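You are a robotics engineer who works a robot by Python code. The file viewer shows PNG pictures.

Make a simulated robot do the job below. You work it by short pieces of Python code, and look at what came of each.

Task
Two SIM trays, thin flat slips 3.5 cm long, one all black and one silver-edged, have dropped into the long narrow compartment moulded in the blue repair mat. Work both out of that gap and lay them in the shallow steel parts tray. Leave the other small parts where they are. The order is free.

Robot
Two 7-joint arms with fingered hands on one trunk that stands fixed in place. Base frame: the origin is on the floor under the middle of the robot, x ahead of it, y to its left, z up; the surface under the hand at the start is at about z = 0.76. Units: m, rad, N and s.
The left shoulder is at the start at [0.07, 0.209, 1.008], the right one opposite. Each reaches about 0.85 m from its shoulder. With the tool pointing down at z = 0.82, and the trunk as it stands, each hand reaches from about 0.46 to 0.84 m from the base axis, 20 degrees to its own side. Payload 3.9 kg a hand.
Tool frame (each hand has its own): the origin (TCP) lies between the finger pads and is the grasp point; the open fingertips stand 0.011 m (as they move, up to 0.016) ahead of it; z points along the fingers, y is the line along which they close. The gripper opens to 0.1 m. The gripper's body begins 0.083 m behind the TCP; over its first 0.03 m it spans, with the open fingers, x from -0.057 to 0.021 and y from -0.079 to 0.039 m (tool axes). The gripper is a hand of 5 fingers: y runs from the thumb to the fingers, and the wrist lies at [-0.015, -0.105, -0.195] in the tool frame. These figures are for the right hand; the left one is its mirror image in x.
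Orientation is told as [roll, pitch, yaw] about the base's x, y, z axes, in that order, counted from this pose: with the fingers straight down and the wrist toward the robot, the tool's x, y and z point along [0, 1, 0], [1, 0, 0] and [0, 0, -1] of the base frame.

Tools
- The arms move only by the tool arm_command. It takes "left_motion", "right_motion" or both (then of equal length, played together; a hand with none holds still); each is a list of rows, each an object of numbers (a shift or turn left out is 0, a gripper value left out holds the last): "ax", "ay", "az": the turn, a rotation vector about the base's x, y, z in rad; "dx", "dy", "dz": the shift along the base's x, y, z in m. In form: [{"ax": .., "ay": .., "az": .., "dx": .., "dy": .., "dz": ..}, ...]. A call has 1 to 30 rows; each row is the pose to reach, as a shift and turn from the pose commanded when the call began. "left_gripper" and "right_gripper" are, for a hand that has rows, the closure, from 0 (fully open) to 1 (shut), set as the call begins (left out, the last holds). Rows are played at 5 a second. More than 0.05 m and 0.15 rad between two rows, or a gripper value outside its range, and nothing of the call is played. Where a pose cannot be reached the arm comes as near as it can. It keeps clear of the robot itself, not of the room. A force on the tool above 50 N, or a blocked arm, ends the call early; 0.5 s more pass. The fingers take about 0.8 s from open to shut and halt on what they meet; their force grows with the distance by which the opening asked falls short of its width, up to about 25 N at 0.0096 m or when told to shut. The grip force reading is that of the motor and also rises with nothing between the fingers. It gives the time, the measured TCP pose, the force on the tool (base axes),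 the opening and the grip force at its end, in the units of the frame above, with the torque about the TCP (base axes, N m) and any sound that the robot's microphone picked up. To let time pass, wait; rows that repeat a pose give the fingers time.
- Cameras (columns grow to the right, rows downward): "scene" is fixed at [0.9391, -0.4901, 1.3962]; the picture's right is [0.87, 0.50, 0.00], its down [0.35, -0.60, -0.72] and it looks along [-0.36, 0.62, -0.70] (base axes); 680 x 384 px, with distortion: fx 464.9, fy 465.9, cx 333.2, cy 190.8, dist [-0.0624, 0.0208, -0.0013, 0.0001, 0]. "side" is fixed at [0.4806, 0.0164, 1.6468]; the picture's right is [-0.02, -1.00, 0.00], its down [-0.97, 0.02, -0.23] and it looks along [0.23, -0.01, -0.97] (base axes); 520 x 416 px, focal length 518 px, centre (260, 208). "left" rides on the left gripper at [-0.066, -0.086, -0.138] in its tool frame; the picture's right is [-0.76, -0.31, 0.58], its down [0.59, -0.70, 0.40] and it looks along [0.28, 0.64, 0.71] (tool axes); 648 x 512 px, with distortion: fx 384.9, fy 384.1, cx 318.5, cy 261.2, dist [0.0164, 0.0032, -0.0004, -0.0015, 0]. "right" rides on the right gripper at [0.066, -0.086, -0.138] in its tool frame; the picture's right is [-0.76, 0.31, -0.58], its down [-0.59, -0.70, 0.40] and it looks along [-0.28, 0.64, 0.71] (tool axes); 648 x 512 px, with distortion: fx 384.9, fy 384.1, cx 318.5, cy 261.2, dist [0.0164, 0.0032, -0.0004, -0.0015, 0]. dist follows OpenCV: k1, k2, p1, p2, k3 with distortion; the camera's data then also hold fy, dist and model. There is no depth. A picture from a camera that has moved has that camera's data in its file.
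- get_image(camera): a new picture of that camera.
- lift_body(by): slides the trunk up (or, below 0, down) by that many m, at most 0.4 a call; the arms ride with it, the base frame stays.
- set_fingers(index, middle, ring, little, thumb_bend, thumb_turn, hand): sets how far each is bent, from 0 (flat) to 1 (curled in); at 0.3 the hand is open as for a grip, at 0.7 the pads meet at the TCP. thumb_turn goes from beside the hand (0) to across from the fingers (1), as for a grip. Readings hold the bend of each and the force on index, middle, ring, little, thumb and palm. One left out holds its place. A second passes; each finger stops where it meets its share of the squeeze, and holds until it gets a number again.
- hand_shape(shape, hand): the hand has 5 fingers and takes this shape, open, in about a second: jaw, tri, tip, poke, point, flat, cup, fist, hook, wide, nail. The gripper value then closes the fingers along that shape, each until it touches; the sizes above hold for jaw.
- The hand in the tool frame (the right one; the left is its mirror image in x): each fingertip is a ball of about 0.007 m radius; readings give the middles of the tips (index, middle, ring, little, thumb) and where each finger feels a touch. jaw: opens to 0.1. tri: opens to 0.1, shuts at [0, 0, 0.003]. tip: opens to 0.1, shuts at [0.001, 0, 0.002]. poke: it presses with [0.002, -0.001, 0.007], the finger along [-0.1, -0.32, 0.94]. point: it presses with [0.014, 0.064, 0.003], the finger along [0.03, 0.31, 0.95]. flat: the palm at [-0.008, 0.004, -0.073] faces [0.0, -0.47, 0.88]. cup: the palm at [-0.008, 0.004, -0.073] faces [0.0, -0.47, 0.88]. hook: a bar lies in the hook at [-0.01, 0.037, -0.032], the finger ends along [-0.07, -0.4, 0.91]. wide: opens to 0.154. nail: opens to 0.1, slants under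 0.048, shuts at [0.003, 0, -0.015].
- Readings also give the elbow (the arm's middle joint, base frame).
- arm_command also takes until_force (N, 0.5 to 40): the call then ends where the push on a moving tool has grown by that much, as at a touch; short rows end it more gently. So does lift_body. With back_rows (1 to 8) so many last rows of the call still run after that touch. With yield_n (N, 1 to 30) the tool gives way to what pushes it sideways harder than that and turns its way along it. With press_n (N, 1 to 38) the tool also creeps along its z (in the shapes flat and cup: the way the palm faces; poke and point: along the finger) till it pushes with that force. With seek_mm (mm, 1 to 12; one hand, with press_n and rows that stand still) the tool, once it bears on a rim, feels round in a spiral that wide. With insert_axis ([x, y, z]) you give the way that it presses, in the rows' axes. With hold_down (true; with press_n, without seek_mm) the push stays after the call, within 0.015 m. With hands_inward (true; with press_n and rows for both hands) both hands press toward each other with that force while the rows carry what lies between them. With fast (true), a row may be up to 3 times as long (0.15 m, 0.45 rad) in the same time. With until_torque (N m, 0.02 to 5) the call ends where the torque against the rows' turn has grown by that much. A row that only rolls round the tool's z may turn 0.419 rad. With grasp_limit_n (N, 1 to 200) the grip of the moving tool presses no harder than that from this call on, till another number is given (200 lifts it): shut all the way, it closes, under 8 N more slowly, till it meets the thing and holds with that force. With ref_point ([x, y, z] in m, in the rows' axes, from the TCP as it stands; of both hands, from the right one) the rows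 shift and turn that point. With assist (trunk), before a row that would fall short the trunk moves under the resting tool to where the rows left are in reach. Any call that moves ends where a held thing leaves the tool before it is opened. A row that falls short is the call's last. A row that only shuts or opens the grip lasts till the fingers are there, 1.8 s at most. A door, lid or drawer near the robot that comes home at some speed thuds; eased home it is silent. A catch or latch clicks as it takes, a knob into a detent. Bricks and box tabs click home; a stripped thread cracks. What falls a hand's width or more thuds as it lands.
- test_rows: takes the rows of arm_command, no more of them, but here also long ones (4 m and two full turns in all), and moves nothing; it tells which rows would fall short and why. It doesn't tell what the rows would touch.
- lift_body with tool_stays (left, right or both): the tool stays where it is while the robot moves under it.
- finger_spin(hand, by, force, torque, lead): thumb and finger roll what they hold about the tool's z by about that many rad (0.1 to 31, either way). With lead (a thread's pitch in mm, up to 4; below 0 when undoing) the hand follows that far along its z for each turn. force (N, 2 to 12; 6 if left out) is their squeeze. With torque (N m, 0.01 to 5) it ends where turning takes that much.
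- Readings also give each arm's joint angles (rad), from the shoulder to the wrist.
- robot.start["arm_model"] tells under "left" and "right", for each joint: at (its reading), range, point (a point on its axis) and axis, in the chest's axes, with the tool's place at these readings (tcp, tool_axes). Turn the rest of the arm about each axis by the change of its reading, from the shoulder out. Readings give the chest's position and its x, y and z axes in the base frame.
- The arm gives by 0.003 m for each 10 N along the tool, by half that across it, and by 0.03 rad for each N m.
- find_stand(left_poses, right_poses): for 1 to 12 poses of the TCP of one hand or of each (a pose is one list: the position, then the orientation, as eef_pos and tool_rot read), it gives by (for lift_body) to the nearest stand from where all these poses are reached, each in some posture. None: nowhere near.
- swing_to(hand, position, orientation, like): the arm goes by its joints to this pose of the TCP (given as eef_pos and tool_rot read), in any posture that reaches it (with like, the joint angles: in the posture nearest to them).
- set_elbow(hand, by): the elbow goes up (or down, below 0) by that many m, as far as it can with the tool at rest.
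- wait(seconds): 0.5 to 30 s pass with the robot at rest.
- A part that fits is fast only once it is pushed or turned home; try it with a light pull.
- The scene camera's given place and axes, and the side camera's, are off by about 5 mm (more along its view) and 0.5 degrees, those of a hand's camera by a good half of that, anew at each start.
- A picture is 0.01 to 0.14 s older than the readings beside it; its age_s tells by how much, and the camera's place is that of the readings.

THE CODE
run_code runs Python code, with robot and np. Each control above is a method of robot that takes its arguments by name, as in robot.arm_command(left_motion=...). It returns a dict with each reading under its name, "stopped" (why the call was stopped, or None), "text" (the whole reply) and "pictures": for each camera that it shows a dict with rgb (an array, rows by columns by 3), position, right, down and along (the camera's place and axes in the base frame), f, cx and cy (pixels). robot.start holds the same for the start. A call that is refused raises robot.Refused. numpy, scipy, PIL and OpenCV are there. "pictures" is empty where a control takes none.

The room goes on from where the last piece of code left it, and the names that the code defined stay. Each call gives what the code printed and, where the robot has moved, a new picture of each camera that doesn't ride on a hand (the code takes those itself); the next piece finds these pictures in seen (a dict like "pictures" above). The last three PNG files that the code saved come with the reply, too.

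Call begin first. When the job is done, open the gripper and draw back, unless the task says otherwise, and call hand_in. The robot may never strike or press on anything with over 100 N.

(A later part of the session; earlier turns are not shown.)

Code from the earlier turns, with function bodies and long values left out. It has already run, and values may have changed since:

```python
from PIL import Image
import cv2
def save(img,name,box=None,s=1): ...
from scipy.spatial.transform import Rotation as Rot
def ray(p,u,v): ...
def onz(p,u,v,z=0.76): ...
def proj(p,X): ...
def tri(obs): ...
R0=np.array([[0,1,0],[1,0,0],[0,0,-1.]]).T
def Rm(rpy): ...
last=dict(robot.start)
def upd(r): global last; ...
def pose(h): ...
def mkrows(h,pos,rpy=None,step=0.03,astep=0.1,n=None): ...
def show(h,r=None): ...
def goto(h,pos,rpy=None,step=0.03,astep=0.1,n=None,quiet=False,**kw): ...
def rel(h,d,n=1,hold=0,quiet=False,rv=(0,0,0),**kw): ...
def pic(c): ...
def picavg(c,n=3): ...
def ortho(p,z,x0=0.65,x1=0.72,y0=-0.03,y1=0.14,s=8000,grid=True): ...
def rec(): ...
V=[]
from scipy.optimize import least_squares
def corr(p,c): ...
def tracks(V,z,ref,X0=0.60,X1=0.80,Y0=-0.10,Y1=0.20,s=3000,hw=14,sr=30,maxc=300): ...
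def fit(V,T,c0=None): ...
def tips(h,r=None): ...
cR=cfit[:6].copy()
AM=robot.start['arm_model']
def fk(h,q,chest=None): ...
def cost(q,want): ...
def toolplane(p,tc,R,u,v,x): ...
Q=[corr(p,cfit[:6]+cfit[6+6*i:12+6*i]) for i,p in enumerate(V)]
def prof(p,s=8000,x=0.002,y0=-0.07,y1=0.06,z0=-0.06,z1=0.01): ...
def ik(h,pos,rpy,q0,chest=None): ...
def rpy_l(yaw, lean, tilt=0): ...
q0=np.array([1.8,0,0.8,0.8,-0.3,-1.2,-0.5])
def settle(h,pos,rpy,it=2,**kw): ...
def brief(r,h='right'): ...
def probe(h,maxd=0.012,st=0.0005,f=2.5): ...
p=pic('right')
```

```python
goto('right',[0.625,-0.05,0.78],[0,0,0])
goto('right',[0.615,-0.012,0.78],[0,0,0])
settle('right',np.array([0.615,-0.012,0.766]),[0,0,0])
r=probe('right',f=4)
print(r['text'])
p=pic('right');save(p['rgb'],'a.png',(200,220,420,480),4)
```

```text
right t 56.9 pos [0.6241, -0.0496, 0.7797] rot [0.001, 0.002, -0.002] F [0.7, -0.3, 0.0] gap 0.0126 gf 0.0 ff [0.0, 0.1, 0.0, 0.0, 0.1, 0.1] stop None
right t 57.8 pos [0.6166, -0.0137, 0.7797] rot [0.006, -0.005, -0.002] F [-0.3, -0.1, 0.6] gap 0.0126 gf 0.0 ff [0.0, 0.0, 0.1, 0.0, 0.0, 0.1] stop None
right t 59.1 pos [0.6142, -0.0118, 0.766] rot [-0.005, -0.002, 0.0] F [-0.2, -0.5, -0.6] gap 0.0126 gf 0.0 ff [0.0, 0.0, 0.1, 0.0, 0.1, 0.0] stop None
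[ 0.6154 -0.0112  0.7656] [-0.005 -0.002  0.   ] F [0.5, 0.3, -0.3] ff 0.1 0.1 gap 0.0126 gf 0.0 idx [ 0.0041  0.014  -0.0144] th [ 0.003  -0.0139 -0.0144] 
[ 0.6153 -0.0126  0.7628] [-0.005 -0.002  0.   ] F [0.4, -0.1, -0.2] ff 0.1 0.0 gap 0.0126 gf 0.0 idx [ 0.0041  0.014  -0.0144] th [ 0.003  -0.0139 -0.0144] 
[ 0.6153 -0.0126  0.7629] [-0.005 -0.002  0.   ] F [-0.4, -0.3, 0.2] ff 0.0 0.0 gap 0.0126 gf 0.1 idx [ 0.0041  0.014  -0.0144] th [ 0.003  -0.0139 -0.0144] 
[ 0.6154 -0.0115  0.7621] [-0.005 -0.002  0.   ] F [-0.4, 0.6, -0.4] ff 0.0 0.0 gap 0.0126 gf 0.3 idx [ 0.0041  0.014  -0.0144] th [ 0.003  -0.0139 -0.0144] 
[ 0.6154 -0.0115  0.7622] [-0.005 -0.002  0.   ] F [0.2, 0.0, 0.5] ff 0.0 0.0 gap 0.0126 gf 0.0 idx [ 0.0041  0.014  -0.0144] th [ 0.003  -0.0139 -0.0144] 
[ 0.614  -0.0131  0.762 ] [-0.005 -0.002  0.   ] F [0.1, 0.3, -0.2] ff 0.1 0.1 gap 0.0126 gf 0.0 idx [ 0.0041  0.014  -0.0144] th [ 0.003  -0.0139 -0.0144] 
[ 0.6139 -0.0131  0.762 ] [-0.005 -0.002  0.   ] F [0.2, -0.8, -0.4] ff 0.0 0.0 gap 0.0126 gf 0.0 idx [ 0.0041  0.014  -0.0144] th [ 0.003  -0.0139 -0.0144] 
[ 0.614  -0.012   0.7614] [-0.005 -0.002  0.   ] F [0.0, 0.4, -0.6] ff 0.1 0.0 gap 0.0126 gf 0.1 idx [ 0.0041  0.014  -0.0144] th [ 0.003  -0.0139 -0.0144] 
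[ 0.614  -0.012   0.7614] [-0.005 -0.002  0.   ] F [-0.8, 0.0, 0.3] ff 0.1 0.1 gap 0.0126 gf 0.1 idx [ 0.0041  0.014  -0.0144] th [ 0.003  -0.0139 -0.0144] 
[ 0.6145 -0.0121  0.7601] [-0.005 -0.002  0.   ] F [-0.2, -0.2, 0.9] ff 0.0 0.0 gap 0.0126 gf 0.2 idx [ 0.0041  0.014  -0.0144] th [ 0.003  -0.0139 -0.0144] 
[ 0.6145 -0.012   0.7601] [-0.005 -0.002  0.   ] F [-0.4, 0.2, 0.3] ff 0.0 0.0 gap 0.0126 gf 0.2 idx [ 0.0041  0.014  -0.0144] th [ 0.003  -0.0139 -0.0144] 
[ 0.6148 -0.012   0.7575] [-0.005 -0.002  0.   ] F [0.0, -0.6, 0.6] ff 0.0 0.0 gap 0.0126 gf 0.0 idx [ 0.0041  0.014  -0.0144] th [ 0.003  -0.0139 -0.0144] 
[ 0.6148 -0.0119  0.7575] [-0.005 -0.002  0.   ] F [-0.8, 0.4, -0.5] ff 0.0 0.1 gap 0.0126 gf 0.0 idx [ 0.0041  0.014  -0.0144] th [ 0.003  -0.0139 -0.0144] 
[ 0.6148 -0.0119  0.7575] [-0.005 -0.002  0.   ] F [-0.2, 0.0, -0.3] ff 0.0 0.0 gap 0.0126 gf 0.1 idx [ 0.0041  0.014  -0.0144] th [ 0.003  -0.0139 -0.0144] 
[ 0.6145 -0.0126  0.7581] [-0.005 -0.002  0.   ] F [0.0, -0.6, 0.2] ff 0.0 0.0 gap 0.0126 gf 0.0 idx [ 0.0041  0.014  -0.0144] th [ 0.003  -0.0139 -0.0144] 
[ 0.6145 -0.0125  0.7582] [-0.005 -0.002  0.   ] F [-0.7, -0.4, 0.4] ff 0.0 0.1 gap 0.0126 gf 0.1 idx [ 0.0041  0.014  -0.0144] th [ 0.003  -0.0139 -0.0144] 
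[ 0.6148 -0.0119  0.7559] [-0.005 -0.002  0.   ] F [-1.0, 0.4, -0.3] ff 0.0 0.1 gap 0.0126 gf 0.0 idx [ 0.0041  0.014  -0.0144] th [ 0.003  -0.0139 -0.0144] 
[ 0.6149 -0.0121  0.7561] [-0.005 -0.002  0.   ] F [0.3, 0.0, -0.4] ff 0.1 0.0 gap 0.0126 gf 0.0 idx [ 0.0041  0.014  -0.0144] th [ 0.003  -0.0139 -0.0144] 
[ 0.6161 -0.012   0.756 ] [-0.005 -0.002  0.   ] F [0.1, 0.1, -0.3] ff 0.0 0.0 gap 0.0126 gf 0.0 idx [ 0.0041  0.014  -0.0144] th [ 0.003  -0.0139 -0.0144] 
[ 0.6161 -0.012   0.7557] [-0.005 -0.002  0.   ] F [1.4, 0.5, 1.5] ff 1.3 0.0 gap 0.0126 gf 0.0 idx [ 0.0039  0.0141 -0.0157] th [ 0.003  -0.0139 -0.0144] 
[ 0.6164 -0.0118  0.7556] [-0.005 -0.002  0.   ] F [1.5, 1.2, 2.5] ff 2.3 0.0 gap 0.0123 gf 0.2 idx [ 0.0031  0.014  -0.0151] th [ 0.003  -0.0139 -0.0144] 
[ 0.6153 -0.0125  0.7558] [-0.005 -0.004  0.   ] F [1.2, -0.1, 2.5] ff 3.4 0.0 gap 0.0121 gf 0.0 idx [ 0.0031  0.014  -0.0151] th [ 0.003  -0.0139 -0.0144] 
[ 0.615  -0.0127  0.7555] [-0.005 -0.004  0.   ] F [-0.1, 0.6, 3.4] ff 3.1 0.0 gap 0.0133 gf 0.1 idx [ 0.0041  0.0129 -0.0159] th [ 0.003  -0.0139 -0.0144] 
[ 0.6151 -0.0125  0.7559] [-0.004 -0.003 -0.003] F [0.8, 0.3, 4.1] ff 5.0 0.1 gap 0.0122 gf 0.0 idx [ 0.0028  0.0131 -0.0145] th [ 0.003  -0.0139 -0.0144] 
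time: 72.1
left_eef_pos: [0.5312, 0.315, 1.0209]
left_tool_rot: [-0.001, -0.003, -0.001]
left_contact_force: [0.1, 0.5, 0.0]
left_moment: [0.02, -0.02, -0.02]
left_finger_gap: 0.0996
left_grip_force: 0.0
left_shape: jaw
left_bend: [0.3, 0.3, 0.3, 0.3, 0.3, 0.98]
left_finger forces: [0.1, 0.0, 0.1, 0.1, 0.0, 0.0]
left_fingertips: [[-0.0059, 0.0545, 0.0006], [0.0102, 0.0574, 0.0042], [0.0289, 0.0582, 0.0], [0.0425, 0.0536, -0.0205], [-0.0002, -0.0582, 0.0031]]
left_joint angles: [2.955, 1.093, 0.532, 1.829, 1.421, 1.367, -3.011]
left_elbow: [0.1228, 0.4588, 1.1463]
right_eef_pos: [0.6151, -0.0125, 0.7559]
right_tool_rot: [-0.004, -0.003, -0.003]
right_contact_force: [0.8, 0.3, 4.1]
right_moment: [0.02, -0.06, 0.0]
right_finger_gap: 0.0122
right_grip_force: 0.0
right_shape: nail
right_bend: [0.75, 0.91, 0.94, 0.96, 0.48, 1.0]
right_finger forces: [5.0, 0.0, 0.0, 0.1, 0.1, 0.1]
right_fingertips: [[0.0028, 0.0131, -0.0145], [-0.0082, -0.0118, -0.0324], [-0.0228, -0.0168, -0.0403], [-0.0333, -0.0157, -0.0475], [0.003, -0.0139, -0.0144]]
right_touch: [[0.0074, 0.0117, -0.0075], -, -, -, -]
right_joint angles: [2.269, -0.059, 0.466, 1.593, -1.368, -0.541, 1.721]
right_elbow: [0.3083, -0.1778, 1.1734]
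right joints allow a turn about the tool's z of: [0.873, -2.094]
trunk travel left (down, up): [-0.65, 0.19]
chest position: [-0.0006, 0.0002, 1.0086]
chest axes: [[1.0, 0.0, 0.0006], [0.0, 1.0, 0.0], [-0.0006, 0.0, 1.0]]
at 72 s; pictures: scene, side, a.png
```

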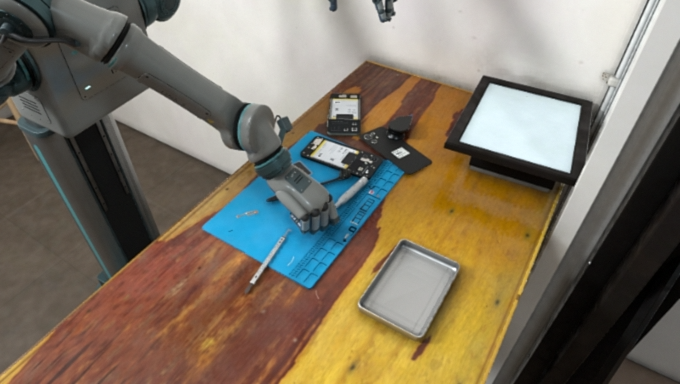

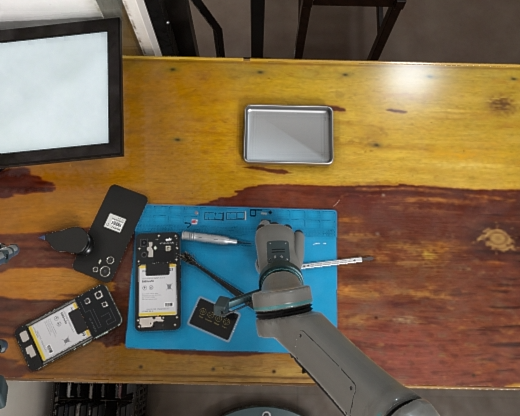

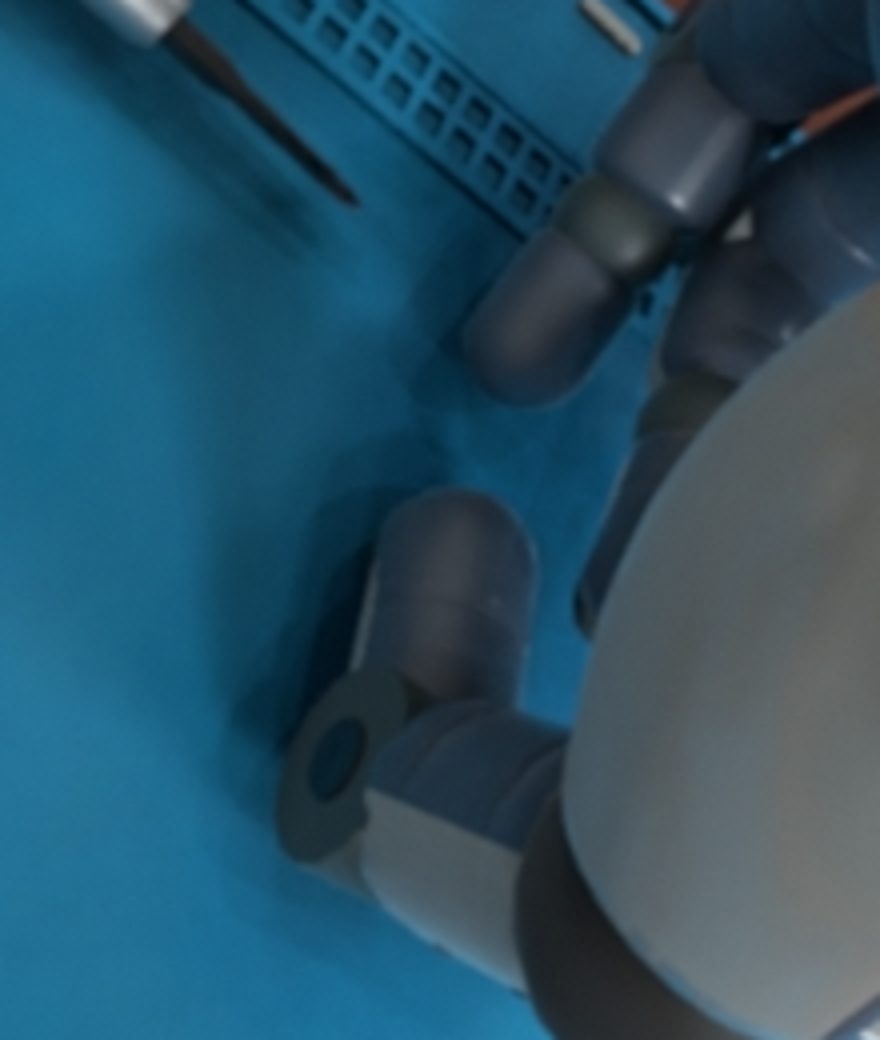

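```python
for i in range(5):
    r=rel('right',[0,0,-0.0005],hold=1,quiet=True);brief(r);print('   ',r.get('right_touch'))
    nst=i+1
    if r['right_finger forces'][4]>1.0: break
CMD={'right':[np.array([0.615,-0.0122,0.7648-0.0005*(24+nst)]),Rot.from_euler('xyz',[-0.003,-0.002,0])]}
ERR=[]
def mv(pos=None,rpy=None,h='right',step=0.025,astep=0.1,n=None,hold=1,quiet=False,d=None,**kw):
    p0,r0=CMD[h]
    if d is not None: pos=p0+np.array(d)
    pos=p0.copy() if pos is None else np.array(pos,float)
    r1=r0 if rpy is None else Rot.from_euler('xyz',rpy)
    dd=pos-p0;rv=(r1*r0.inv()).as_rotvec()
    if n is None: n=int(max(1,np.ceil(np.linalg.norm(dd)/step-1e-6),np.ceil(np.linalg.norm(rv)/astep)))
    rows=[dict(dx=dd[0]*k/n,dy=dd[1]*k/n,dz=dd[2]*k/n,ax=rv[0]*k/n,ay=rv[1]*k/n,az=rv[2]*k/n) for k in range(1,n+1)]
    rows+=[rows[-1]]*hold
    r=upd(robot.arm_command(**{h+'_motion':rows},**kw))
    if r['stopped'] or 'press_n' in kw:
        CMD[h]=[np.array(r[h+'_eef_pos']),r1 if not r['stopped'] else Rot.from_euler('xyz',r[h+'_tool_rot'])]
    else:
        CMD[h]=[pos,r1]
        if sum(r[h+'_finger forces'])<0.8: ERR.append(np.r_[np.array(r[h+'_eef_pos'])-pos,(Rot.from_euler('xyz',r[h+'_tool_rot'])*r1.inv()).as_rotvec()])
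    if not quiet: print('cmd',CMD[h][0],end=' ');brief(r,h)
    return r
mv(d=[0,0,0.012],step=0.004)
for d in ([0,0,0.004],[0.003,0,0],[0,0.003,0],[-0.003,0,0],[0,-0.003,0],[0,0,0.003],[0.003,0,0],[0,0.003,0]): mv(d=d,quiet=True)
print(np.mean(ERR,0),np.std(ERR,0))
```

```text
[ 0.6152 -0.0125  0.756 ] [-0.004 -0.003 -0.003] F [0.4, -0.4, 4.6] ff 5.0 0.0 gap 0.0122 gf 0.0 idx [ 0.0028  0.0131 -0.0145] th [ 0.003  -0.0139 -0.0144] 
    [[0.007, 0.0118, -0.0068], None, None, None, None]
[ 0.6154 -0.0125  0.7559] [-0.002 -0.003 -0.003] F [0.7, -0.2, 5.8] ff 5.9 0.1 gap 0.0119 gf 0.1 idx [ 0.0028  0.0131 -0.0145] th [ 0.003  -0.0139 -0.0144] 
    [[0.0073, 0.0116, -0.0075], None, None, None, None]
[ 0.6152 -0.0126  0.7559] [-0.003 -0.007 -0.001] F [0.6, 0.3, 8.0] ff 7.4 0.0 gap 0.0119 gf 0.0 idx [ 0.0028  0.0131 -0.0145] th [ 0.003  -0.0139 -0.0144] 
    [[0.007, 0.0117, -0.007], None, None, None, None]
[ 0.6149 -0.0125  0.7558] [-0.003 -0.007 -0.001] F [0.6, 0.8, 7.0] ff 7.1 0.0 gap 0.0126 gf 0.1 idx [ 0.0028  0.0131 -0.0145] th [ 0.003  -0.0139 -0.0144] 
    [[0.0067, 0.0123, -0.0071], None, None, None, None]
[ 0.6149 -0.0125  0.7558] [-0.003 -0.007 -0.001] F [0.7, 1.8, 7.9] ff 7.1 0.0 gap 0.0126 gf 0.0 idx [ 0.0028  0.0131 -0.0145] th [ 0.003  -0.0139 -0.0144] 
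    [[0.0064, 0.0116, -0.0072], None, None, None, None]
cmd [ 0.615  -0.0122  0.7623] [ 0.6162 -0.013   0.7621] [-0.005 -0.001 -0.003] F [0.3, 1.4, -0.3] ff 0.0 0.0 gap 0.0131 gf 0.1 idx [ 0.0037  0.0139 -0.0138] th [ 0.003  -0.0139 -0.0144] 
[ 0.0001  0.0001  0.0002 -0.002   0.0014 -0.003 ] [0.0006 0.0006 0.0005 0.     0.0008 0.    ]
at 81 s; pictures: scene, side
```

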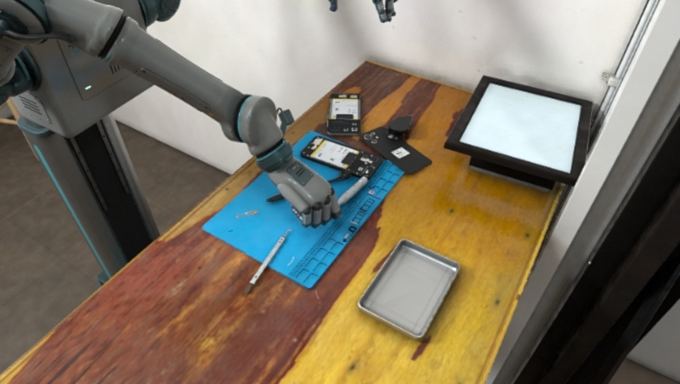

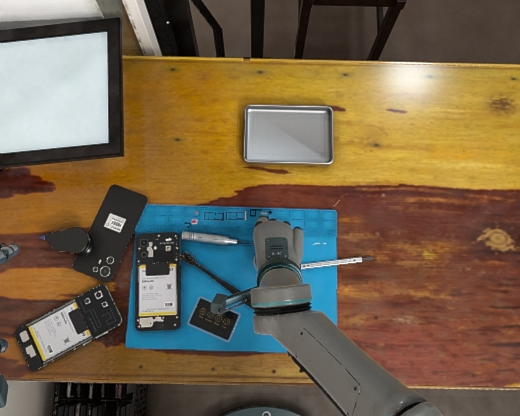

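```python
NP=np.array([0.003,0,-0.007])
def mvn(npos,rpy,**kw): return mv(np.array(npos)-Rm(rpy)@NP,rpy,**kw)
def npos():
    p,r=CMD['right'];return p+r.as_matrix()@R0@NP
def touch(maxd=0.012,st=0.0007,f=1.2,verbose=False):
    for i in range(int(maxd/st)):
        r=mv(d=[0,0,-st],quiet=True)
        ff=r['right_finger forces']
        if verbose: brief(r)
        if sum(ff)>f+0.2 or r['right_contact_force'][2]>f+2.5: break
    F=ff[0]+ff[4];z=npos()[2]+F*0.00055
    print('rpy',CMD['right'][1].as_euler('xyz').round(3),'np',npos(),'z0 %.4f'%z,'ff',ff,'touch',[t for t in r.get('right_touch',[])])
    return z,r
for rp in ([0,0,0],[0,-0.04,0],[0,-0.08,0],[0,-0.14,0],[0.15,-0.08,0],[0.15,0.03,0],[0.3,0.03,0],[-0.15,-0.08,0]):
    mvn([0.615,-0.012,0.769],rp,quiet=True);mvn([0.615,-0.012,0.7655],rp,quiet=True)
    touch()
    mv(d=[0,0,0.006],quiet=True)
```

```text
rpy [0. 0. 0.] np [ 0.615  -0.012   0.7613] z0 0.7623 ff [1.9, 0.1, 0.1, 0.0, 0.0, 0.0] touch [[0.0064, 0.0119, -0.0062], None, None, None, None]
rpy [ 0.   -0.04  0.  ] np [ 0.615  -0.012   0.7606] z0 0.7619 ff [0.1, 0.0, 0.0, 0.0, 2.2, 0.0] touch [None, None, None, None, [-0.0013, -0.015, -0.0074]]
rpy [ 0.   -0.08  0.  ] np [ 0.615  -0.012   0.7613] z0 0.7626 ff [0.0, 0.0, 0.0, 0.1, 2.4, 0.0] touch [None, None, None, None, [-0.0005, -0.015, -0.008]]
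rpy [ 0.   -0.14  0.  ] np [ 0.615  -0.012   0.7634] z0 0.7645 ff [0.1, 0.0, 0.1, 0.0, 1.9, 0.1] touch [None, None, None, None, [0.0007, -0.0378, -0.0104]]
rpy [ 0.15 -0.08  0.  ] np [ 0.615 -0.012  0.762] z0 0.7643 ff [0.0, 0.1, 0.1, 0.0, 4.1, 0.1] touch [None, None, None, None, [-0.0018, -0.0151, -0.0073]]
rpy [0.15 0.03 0.  ] np [ 0.615  -0.012   0.7613] z0 0.7623 ff [1.8, 0.0, 0.0, 0.0, 0.0, 0.0] touch [[0.0008, 0.0112, -0.0072], None, None, None, None]
rpy [0.3  0.03 0.  ] np [ 0.615 -0.012  0.762] z0 0.7633 ff [2.3, 0.1, 0.1, 0.0, 0.1, 0.0] touch [[-0.0014, 0.0115, -0.0081], None, None, None, None]
rpy [-0.15 -0.08 -0.  ] np [ 0.615  -0.012   0.7613] z0 0.7623 ff [0.0, 0.0, 0.0, 0.0, 1.8, 0.1] touch [None, None, None, None, [0.0076, -0.0165, -0.0081]]
at 121 s; pictures: scene, side
```

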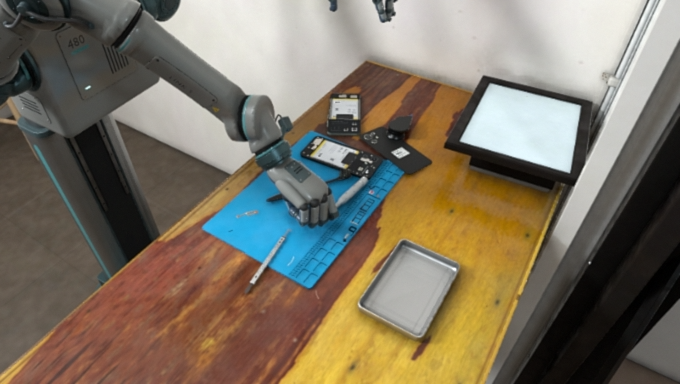

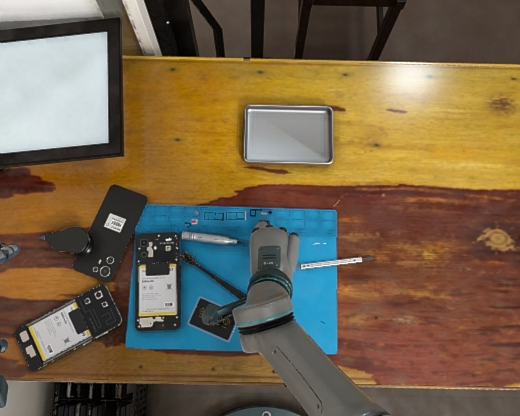

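```python
mvn([0.615,-0.012,0.80],[0,0,0],quiet=True)
r=upd(robot.hand_shape(shape='poke',hand='right'));print(r['right_fingertips'])
NPnail=NP.copy();NP=np.array([0.002,-0.001,0.007])
for xy in ([0.615,-0.012],[0.657,-0.025],[0.674,-0.006]):
    mvn(xy+[0.778],[0,0,0],quiet=True);mvn(xy+[0.769],[0,0,0],quiet=True)
    if xy[0]>0.67:
        p=pic('right');save(p['rgb'],'a.png',(200,220,420,480),4)
    touch()
    mv(d=[0,0,0.012],quiet=True)
print(np.mean(ERR,0),np.std(ERR,0))
```

```text
[[0.0026, 0.004, 0.001], [-0.0095, -0.0073, -0.0259], [-0.0249, -0.0129, -0.031], [-0.0369, -0.0134, -0.04], [0.0099, -0.0001, -0.0364]]
rpy [0. 0. 0.] np [ 0.615 -0.012  0.762] z0 0.7632 ff [2.1, 0.0, 0.0, 0.0, 0.0, 0.0] touch [[0.0047, 0.0056, 0.0086], None, None, None, None]
rpy [0. 0. 0.] np [ 0.657  -0.025   0.7634] z0 0.7652 ff [3.2, 0.0, 0.0, 0.1, 0.0, 0.0] touch [[0.0038, 0.0044, 0.0077], None, None, None, None]
rpy [0. 0. 0.] np [ 0.674  -0.006   0.7613] z0 0.7623 ff [1.9, 0.0, 0.0, 0.0, 0.0, 0.0] touch [[0.0052, 0.0048, 0.0077], None, None, None, None]
[ 0.0001  0.0002  0.0004 -0.0008  0.0003  0.0006] [0.0007 0.0009 0.0007 0.0017 0.0014 0.003 ]
at 145 s; pictures: scene, side, a.png
```

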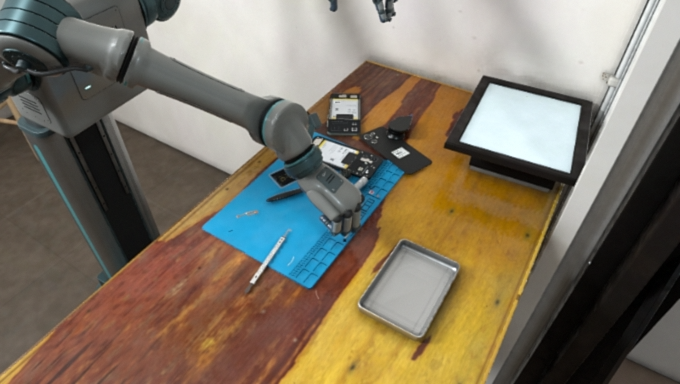

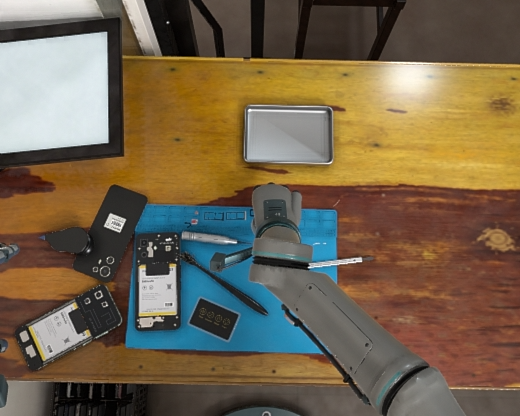

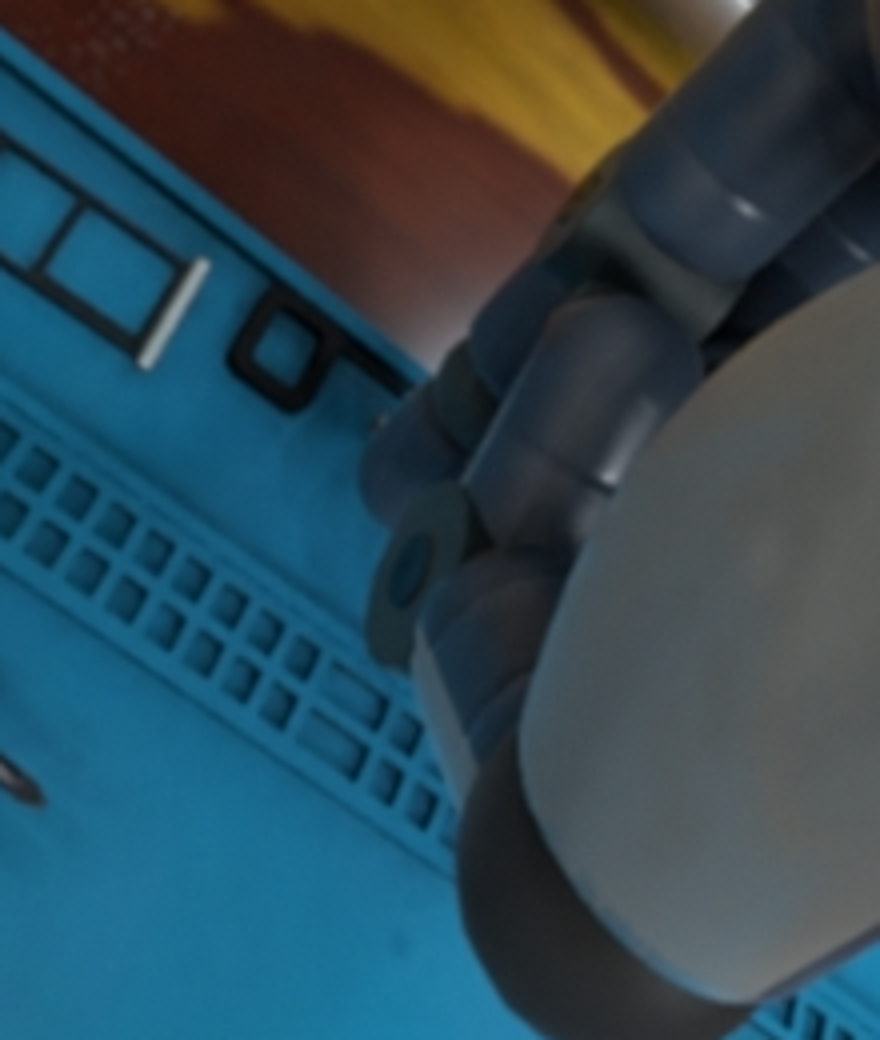

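```python
ts=[];Rs=[]
for p in V:
    tc,rr=p['tcp'];R=Rm(rr);ts.append(R.T@(p['position']-tc));Rs.append(R.T@np.stack([p['right'],p['down'],p['along']],1))
camT=np.mean(ts,0);camR=Rot.from_matrix(np.array(Rs)).mean().as_matrix();print(camT,np.std(ts,0))
camT=camT+camR@cR[:3]+[0,0,0.0028];camR=camR@Rot.from_rotvec(cR[3:]).as_matrix()
def cpic(n=2):
    p=picavg('right',n);t,r=CMD['right'];R=r.as_matrix()@R0
    p['position']=t+R@camT;p['right'],p['down'],p['along']=(R@camR).T;p['cmd']=(t.copy(),R);return p
def bright(im,g=0.7): return (255*(im/255.)**g).astype(np.uint8)
def look(name='a.png',z=0.7623,marks=True,**kw):
    p=cpic();a=dict(x0=0.625,x1=0.715,y0=-0.03,y1=0.12,s=8000);a.update(kw)
    im=bright(ortho(p,z,**a))
    if marks:
        t,R=p['cmd']
        for k in (0,4):
            w=t+R@np.array(last['right_fingertips'][k])
            cv2.drawMarker(im,(int((a['y1']-w[1])*a['s']),int((a['x1']-w[0])*a['s'])),(255,0,0),cv2.MARKER_CROSS,14,1)
    Image.fromarray(im).save(name);return p
mvn([0.674,-0.006,0.80],[0,0,0],quiet=True)
r=upd(robot.hand_shape(shape='nail',hand='right'));NP=NPnail.copy()
mv(right_gripper=0.87,hold=5)
mvn([0.684,-0.01,0.795],[0,0,0]);look('a.png')
mvn([0.683,0.029,0.785],[0,-0.03,0]);p=look('b.png')
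save(bright(p['rgb']),'c.png',(200,220,420,480),4)
```

```text
[ 0.0657 -0.0859 -0.1388] [0.0007 0.001  0.0007]
cmd [ 0.675 -0.008  0.807] [ 0.6731 -0.0075  0.8079] [-0.001  0.     0.   ] F [0.3, -0.3, 0.4] ff 0.1 0.0 gap 0.0127 gf 0.1 idx [ 0.0042  0.0142 -0.0152] th [ 0.0022 -0.0159 -0.0147] 
cmd [ 0.684 -0.013  0.788] [ 0.6829 -0.0113  0.7875] [-0.001  0.     0.   ] F [-0.2, 0.1, -0.3] ff 0.0 0.0 gap 0.0128 gf 0.1 idx [ 0.0042  0.0142 -0.0152] th [ 0.0022 -0.0159 -0.0147] 
cmd [0.6832 0.026  0.778 ] [0.6845 0.0266 0.7782] [ 0.    -0.025 -0.002] F [-1.1, -0.4, 0.2] ff 0.1 0.0 gap 0.0128 gf 0.0 idx [ 0.0042  0.0142 -0.0152] th [ 0.0022 -0.0159 -0.0147]
at 152 s; pictures: scene, side, a.png, b.png, c.png
```

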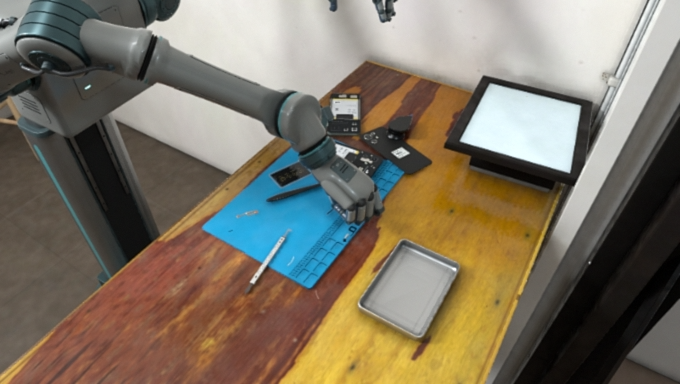

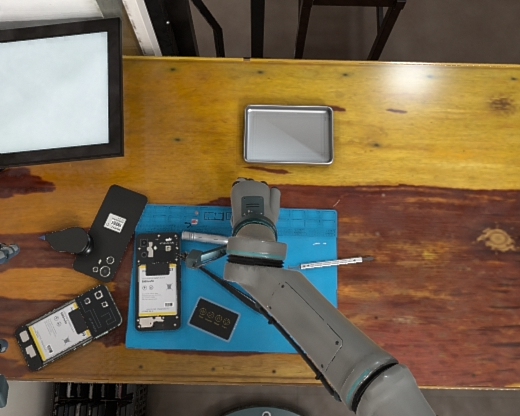

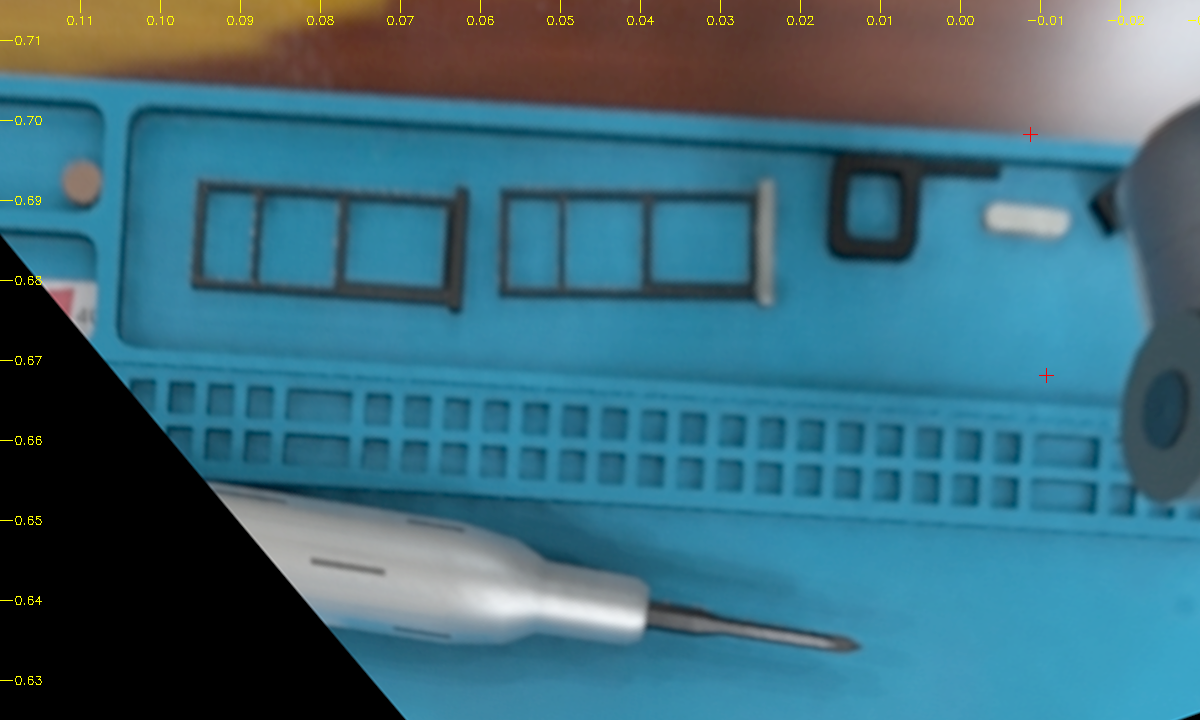

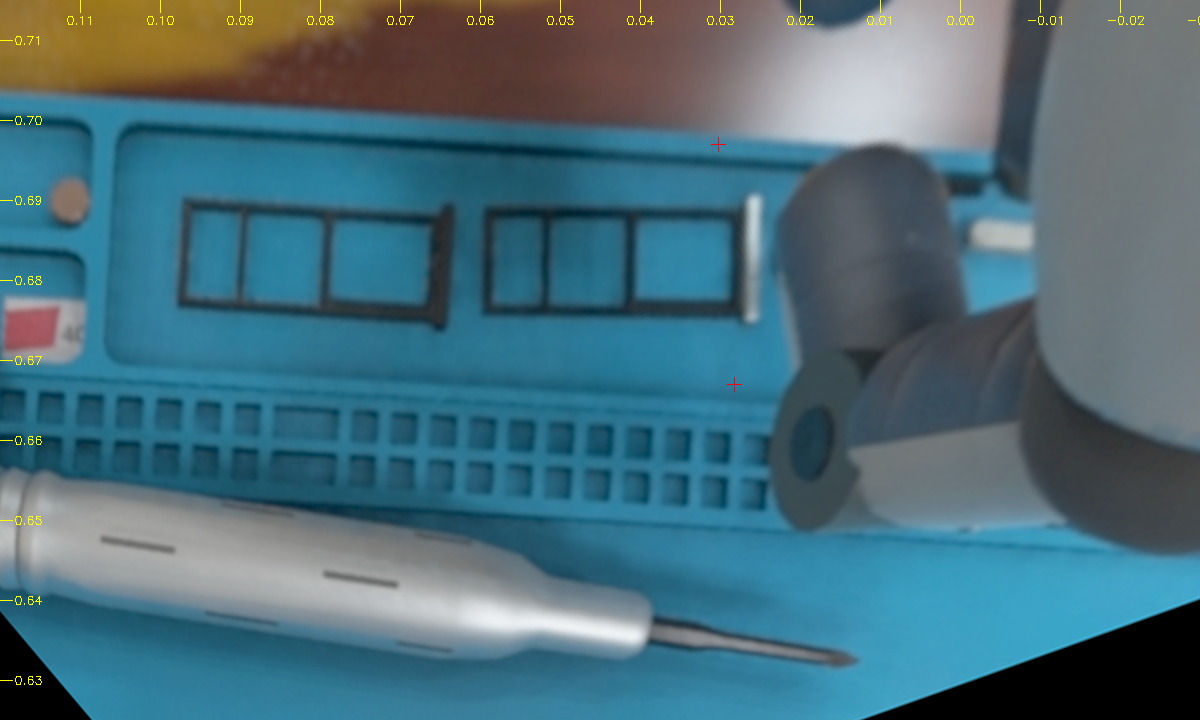

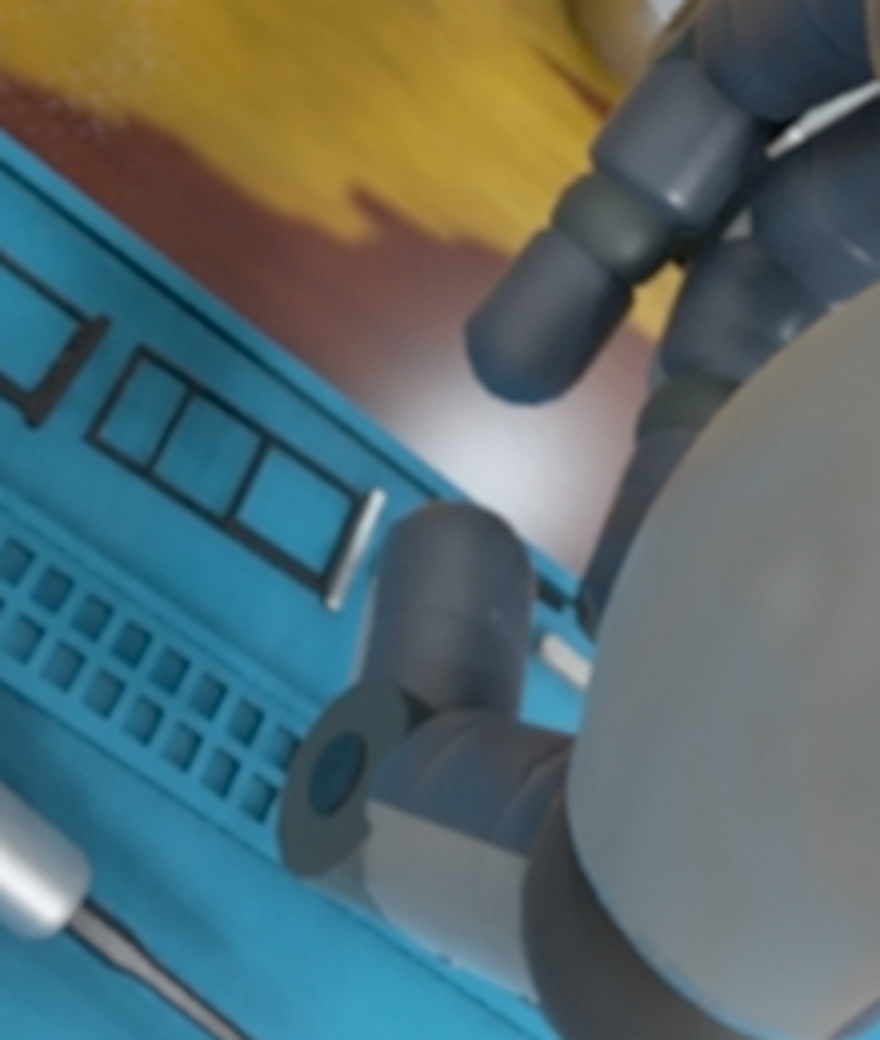

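```python
def cpic(n=2):
    p=picavg('right',n);t,rr=pose('right');R=Rm(rr)
    p['position']=t+R@camT;p['right'],p['down'],p['along']=(R@camR).T;p['cmd']=(t.copy(),R);return p
def mnp():
    t,rr=pose('right');return t+Rm(rr)@NP
def wtouch(r):
    t,rr=pose('right');return [(i,np.array(x),t+Rm(rr)@np.array(x)) for i,x in enumerate(r.get('right_touch') or []) if x is not None]
def touch(maxd=0.012,st=0.0007,f=1.2,verbose=False):
    for i in range(int(maxd/st)):
        r=mv(d=[0,0,-st],quiet=True)
        ff=r['right_finger forces']
        if verbose: print(mnp(),ff)
        if sum(ff)>f+0.2 or r['right_contact_force'][2]>f+2.5: break
    print('cmd np',npos(),'meas np',mnp(),'rot',r['right_tool_rot'],'ff',ff,'F',r['right_contact_force'],'gap',r['right_finger_gap']);print('  touch',wtouch(r))
    return r
mv(right_gripper=0.905,hold=4)
mvn([0.6832,0.0285,0.772],[0,-0.03,0]);
mvn([0.6832,0.0285,0.7675],[0,-0.03,0]);
r=touch(verbose=True,f=1.5)
p=look('b.png')
save(bright(p['rgb']),'c.png',(200,220,420,480),4)
```

```text
cmd [0.6832 0.026  0.778 ] [0.6844 0.0269 0.778 ] [ 0.002 -0.025 -0.001] F [0.0, -0.4, -0.8] ff 0.0 0.0 gap 0.0096 gf 0.0 idx [ 0.0039  0.0122 -0.0155] th [ 0.0025 -0.0135 -0.0158] 
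cmd [0.6834 0.0255 0.765 ] [0.686  0.0257 0.7651] [ 0.002 -0.025  0.   ] F [0.3, -0.4, -0.3] ff 0.1 0.0 gap 0.0096 gf 0.0 idx [ 0.0039  0.0122 -0.0155] th [ 0.0025 -0.0135 -0.0158] 
cmd [0.6834 0.0255 0.7605] [0.6844 0.0256 0.7611] [ 0.002 -0.026  0.   ] F [0.4, -0.4, 0.4] ff 0.0 0.0 gap 0.0096 gf 0.0 idx [ 0.0039  0.0122 -0.0155] th [ 0.0025 -0.0135 -0.0158] 
[0.6835 0.0285 0.7658] [0.0, 0.0, 0.1, 0.0, 0.1, 0.0]
[0.6834 0.0285 0.7659] [0.0, 0.1, 0.0, 0.0, 0.0, 0.1]
[0.6851 0.0291 0.765 ] [0.0, 0.0, 0.0, 0.0, 0.1, 0.0]
[0.6831 0.0302 0.765 ] [0.0, 0.0, 0.0, 0.1, 0.1, 0.0]
[0.6831 0.0301 0.7645] [0.4, 0.0, 0.0, 0.0, 0.5, 0.0]
[0.6851 0.0292 0.7629] [0.3, 0.0, 0.0, 0.0, 0.6, 0.0]
[0.6849 0.0292 0.7632] [1.3, 0.0, 0.0, 0.0, 1.4, 0.0]
cmd np [0.6832 0.0285 0.7626] meas np [0.6849 0.0292 0.7632] rot [0.002, -0.026, 0.0] ff [1.3, 0.0, 0.0, 0.0, 1.4, 0.0] F [-0.8, -0.4, 2.4] gap 0.0092
  touch [(0, array([ 0.0069,  0.0123, -0.0072]), array([0.6972, 0.0331, 0.7637])), (4, array([-0.001 , -0.0088, -0.0075]), array([0.6761, 0.0252, 0.7635]))]
at 158 s; pictures: scene, side, b.png, c.png
```

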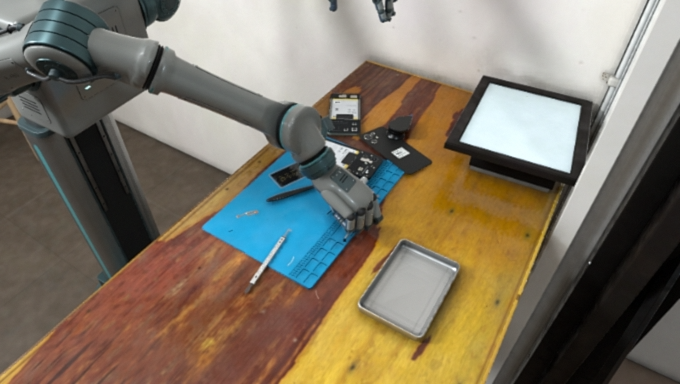

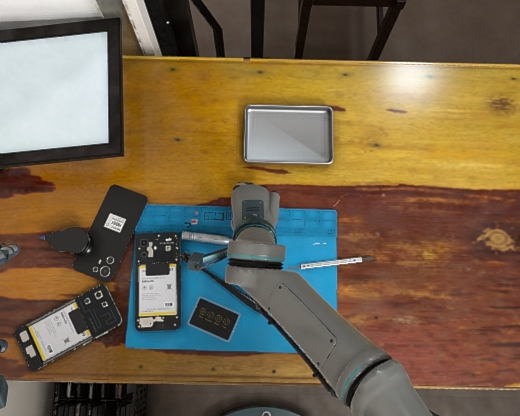

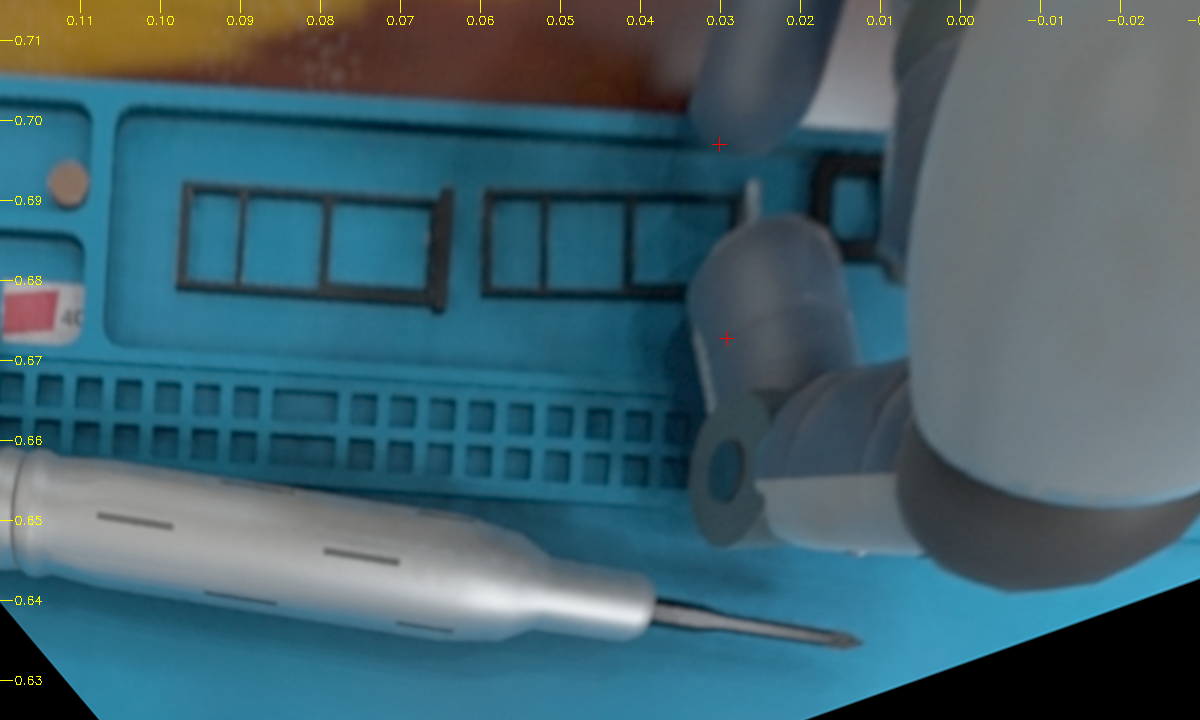

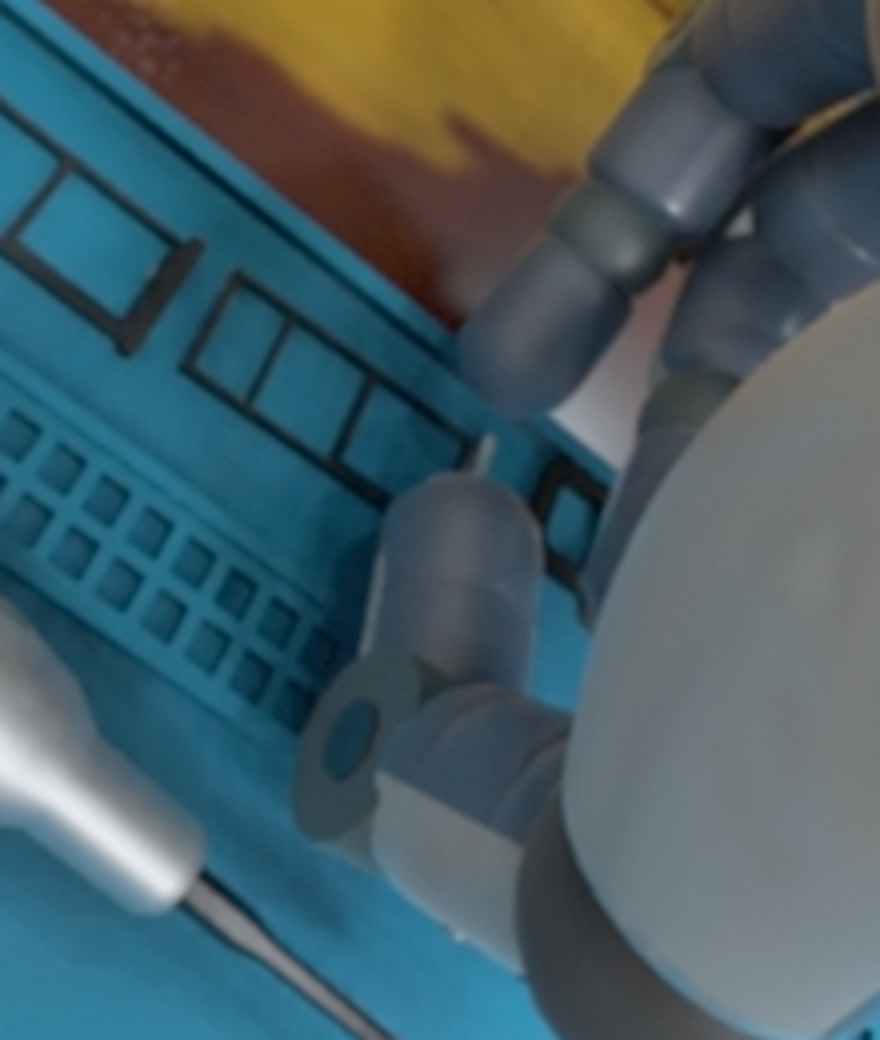

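```python
REFP=dict(Q[3]);REFP['position']=REFP['position']+[0,0,-0.0028]
def reg(p,z=0.7643):
    a=dict(x0=0.645,x1=0.712,y0=0.05,y1=0.135,s=8000,grid=False)
    A=ortho(REFP,z,**a)[...,1].astype(np.float32);B=ortho(p,z,**a)[...,1].astype(np.float32)
    hp=lambda I:cv2.GaussianBlur(I,(0,0),1.5)/(cv2.GaussianBlur(I,(0,0),12)+5)
    A=hp(A);B=hp(B);M=np.ones_like(A)
    M[int((0.712-0.6965)*8000):int((0.712-0.6705)*8000),int((0.135-0.102)*8000):]=0
    M[int((0.712-0.658)*8000):,:]=0
    M[:int((0.712-0.706)*8000),:]=0
    k=40;m=cv2.matchTemplate(B-B.mean(),(A-A.mean())[k:-k,k:-k],cv2.TM_CCORR_NORMED,mask=M[k:-k,k:-k])
    _,mx,_,(u,v)=cv2.minMaxLoc(m)
    return np.array([(v-k)/8000,(u-k)/8000,0]),mx
def look(name='a.png',z=0.7623,marks=True,doreg=True,**kw):
    p=cpic();a=dict(x0=0.625,x1=0.715,y0=-0.03,y1=0.12,s=8000);a.update(kw)
    d=np.zeros(3)
    if doreg:
        d,mx=reg(p);print('reg',d,round(mx,2),'true np',mnp()+d)
        if mx<0.4: d=np.zeros(3)
    p['position']=p['position']+d;p['d']=d
    im=bright(ortho(p,z,**a))
    if marks:
        t,R=p['cmd']
        for k in (0,4):
            w=t+d+R@np.array(last['right_fingertips'][k])
            cv2.drawMarker(im,(int((a['y1']-w[1])*a['s']),int((a['x1']-w[0])*a['s'])),(255,0,0),cv2.MARKER_CROSS,14,1)
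    Image.fromarray(im).save(name);return p
print(reg(p))
mv(d=[0,0,0.004])
mv(d=[-0.002,0,0])
r=touch(verbose=True,f=2.5)
p=look('b.png')
save(bright(p['rgb']),'c.png',(200,220,420,480),4)
```

```text
(array([-0.0004, -0.0004,  0.    ]), 0.8427083492279053)
cmd [0.6834 0.0255 0.7596] [0.683  0.0263 0.7605] [ 0.002 -0.026  0.   ] F [0.5, 0.2, 0.2] ff 0.1 0.0 gap 0.0099 gf 0.0 idx [ 0.0034  0.0141 -0.0137] th [ 0.0019 -0.0128 -0.0147] 
cmd [0.6814 0.0255 0.7596] [0.6818 0.0263 0.7603] [ 0.002 -0.026  0.   ] F [-0.1, -0.3, -0.9] ff 0.1 0.0 gap 0.0099 gf 0.0 idx [ 0.0039  0.0119 -0.0154] th [ 0.0031 -0.0133 -0.016 ] 
[0.6813 0.0286 0.7669] [0.0, 0.0, 0.0, 0.0, 0.0, 0.0]
[0.6816 0.0295 0.7651] [0.1, 0.0, 0.0, 0.0, 0.0, 0.1]
[0.6803 0.029  0.7633] [0.0, 0.0, 0.0, 0.1, 0.1, 0.0]
[0.6803 0.0291 0.763 ] [0.0, 0.0, 0.0, 0.1, 0.5, 0.0]
[0.681  0.0294 0.7636] [0.0, 0.0, 0.0, 0.0, 0.8, 0.1]
[0.6818 0.0299 0.7627] [0.0, 0.1, 0.1, 0.0, 1.1, 0.0]
[0.6821 0.0294 0.7624] [0.2, 0.0, 0.0, 0.1, 2.0, 0.0]
[0.682  0.0294 0.7624] [0.0, 0.1, 0.0, 0.0, 4.2, 0.1]
cmd np [0.6812 0.0285 0.761 ] meas np [0.682  0.0294 0.7624] rot [0.002, -0.026, -0.002] ff [0.0, 0.1, 0.0, 0.0, 4.2, 0.1] F [-0.3, 0.2, 4.9] gap 0.0099
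  touch [(4, array([ 0.0023, -0.0169, -0.009 ]), array([0.6651, 0.0287, 0.764 ]))]
reg [ 0.0004 -0.001   0.    ] 0.84 true np [0.6824 0.0284 0.7624]
at 164 s; pictures: scene, side, b.png, c.png
```

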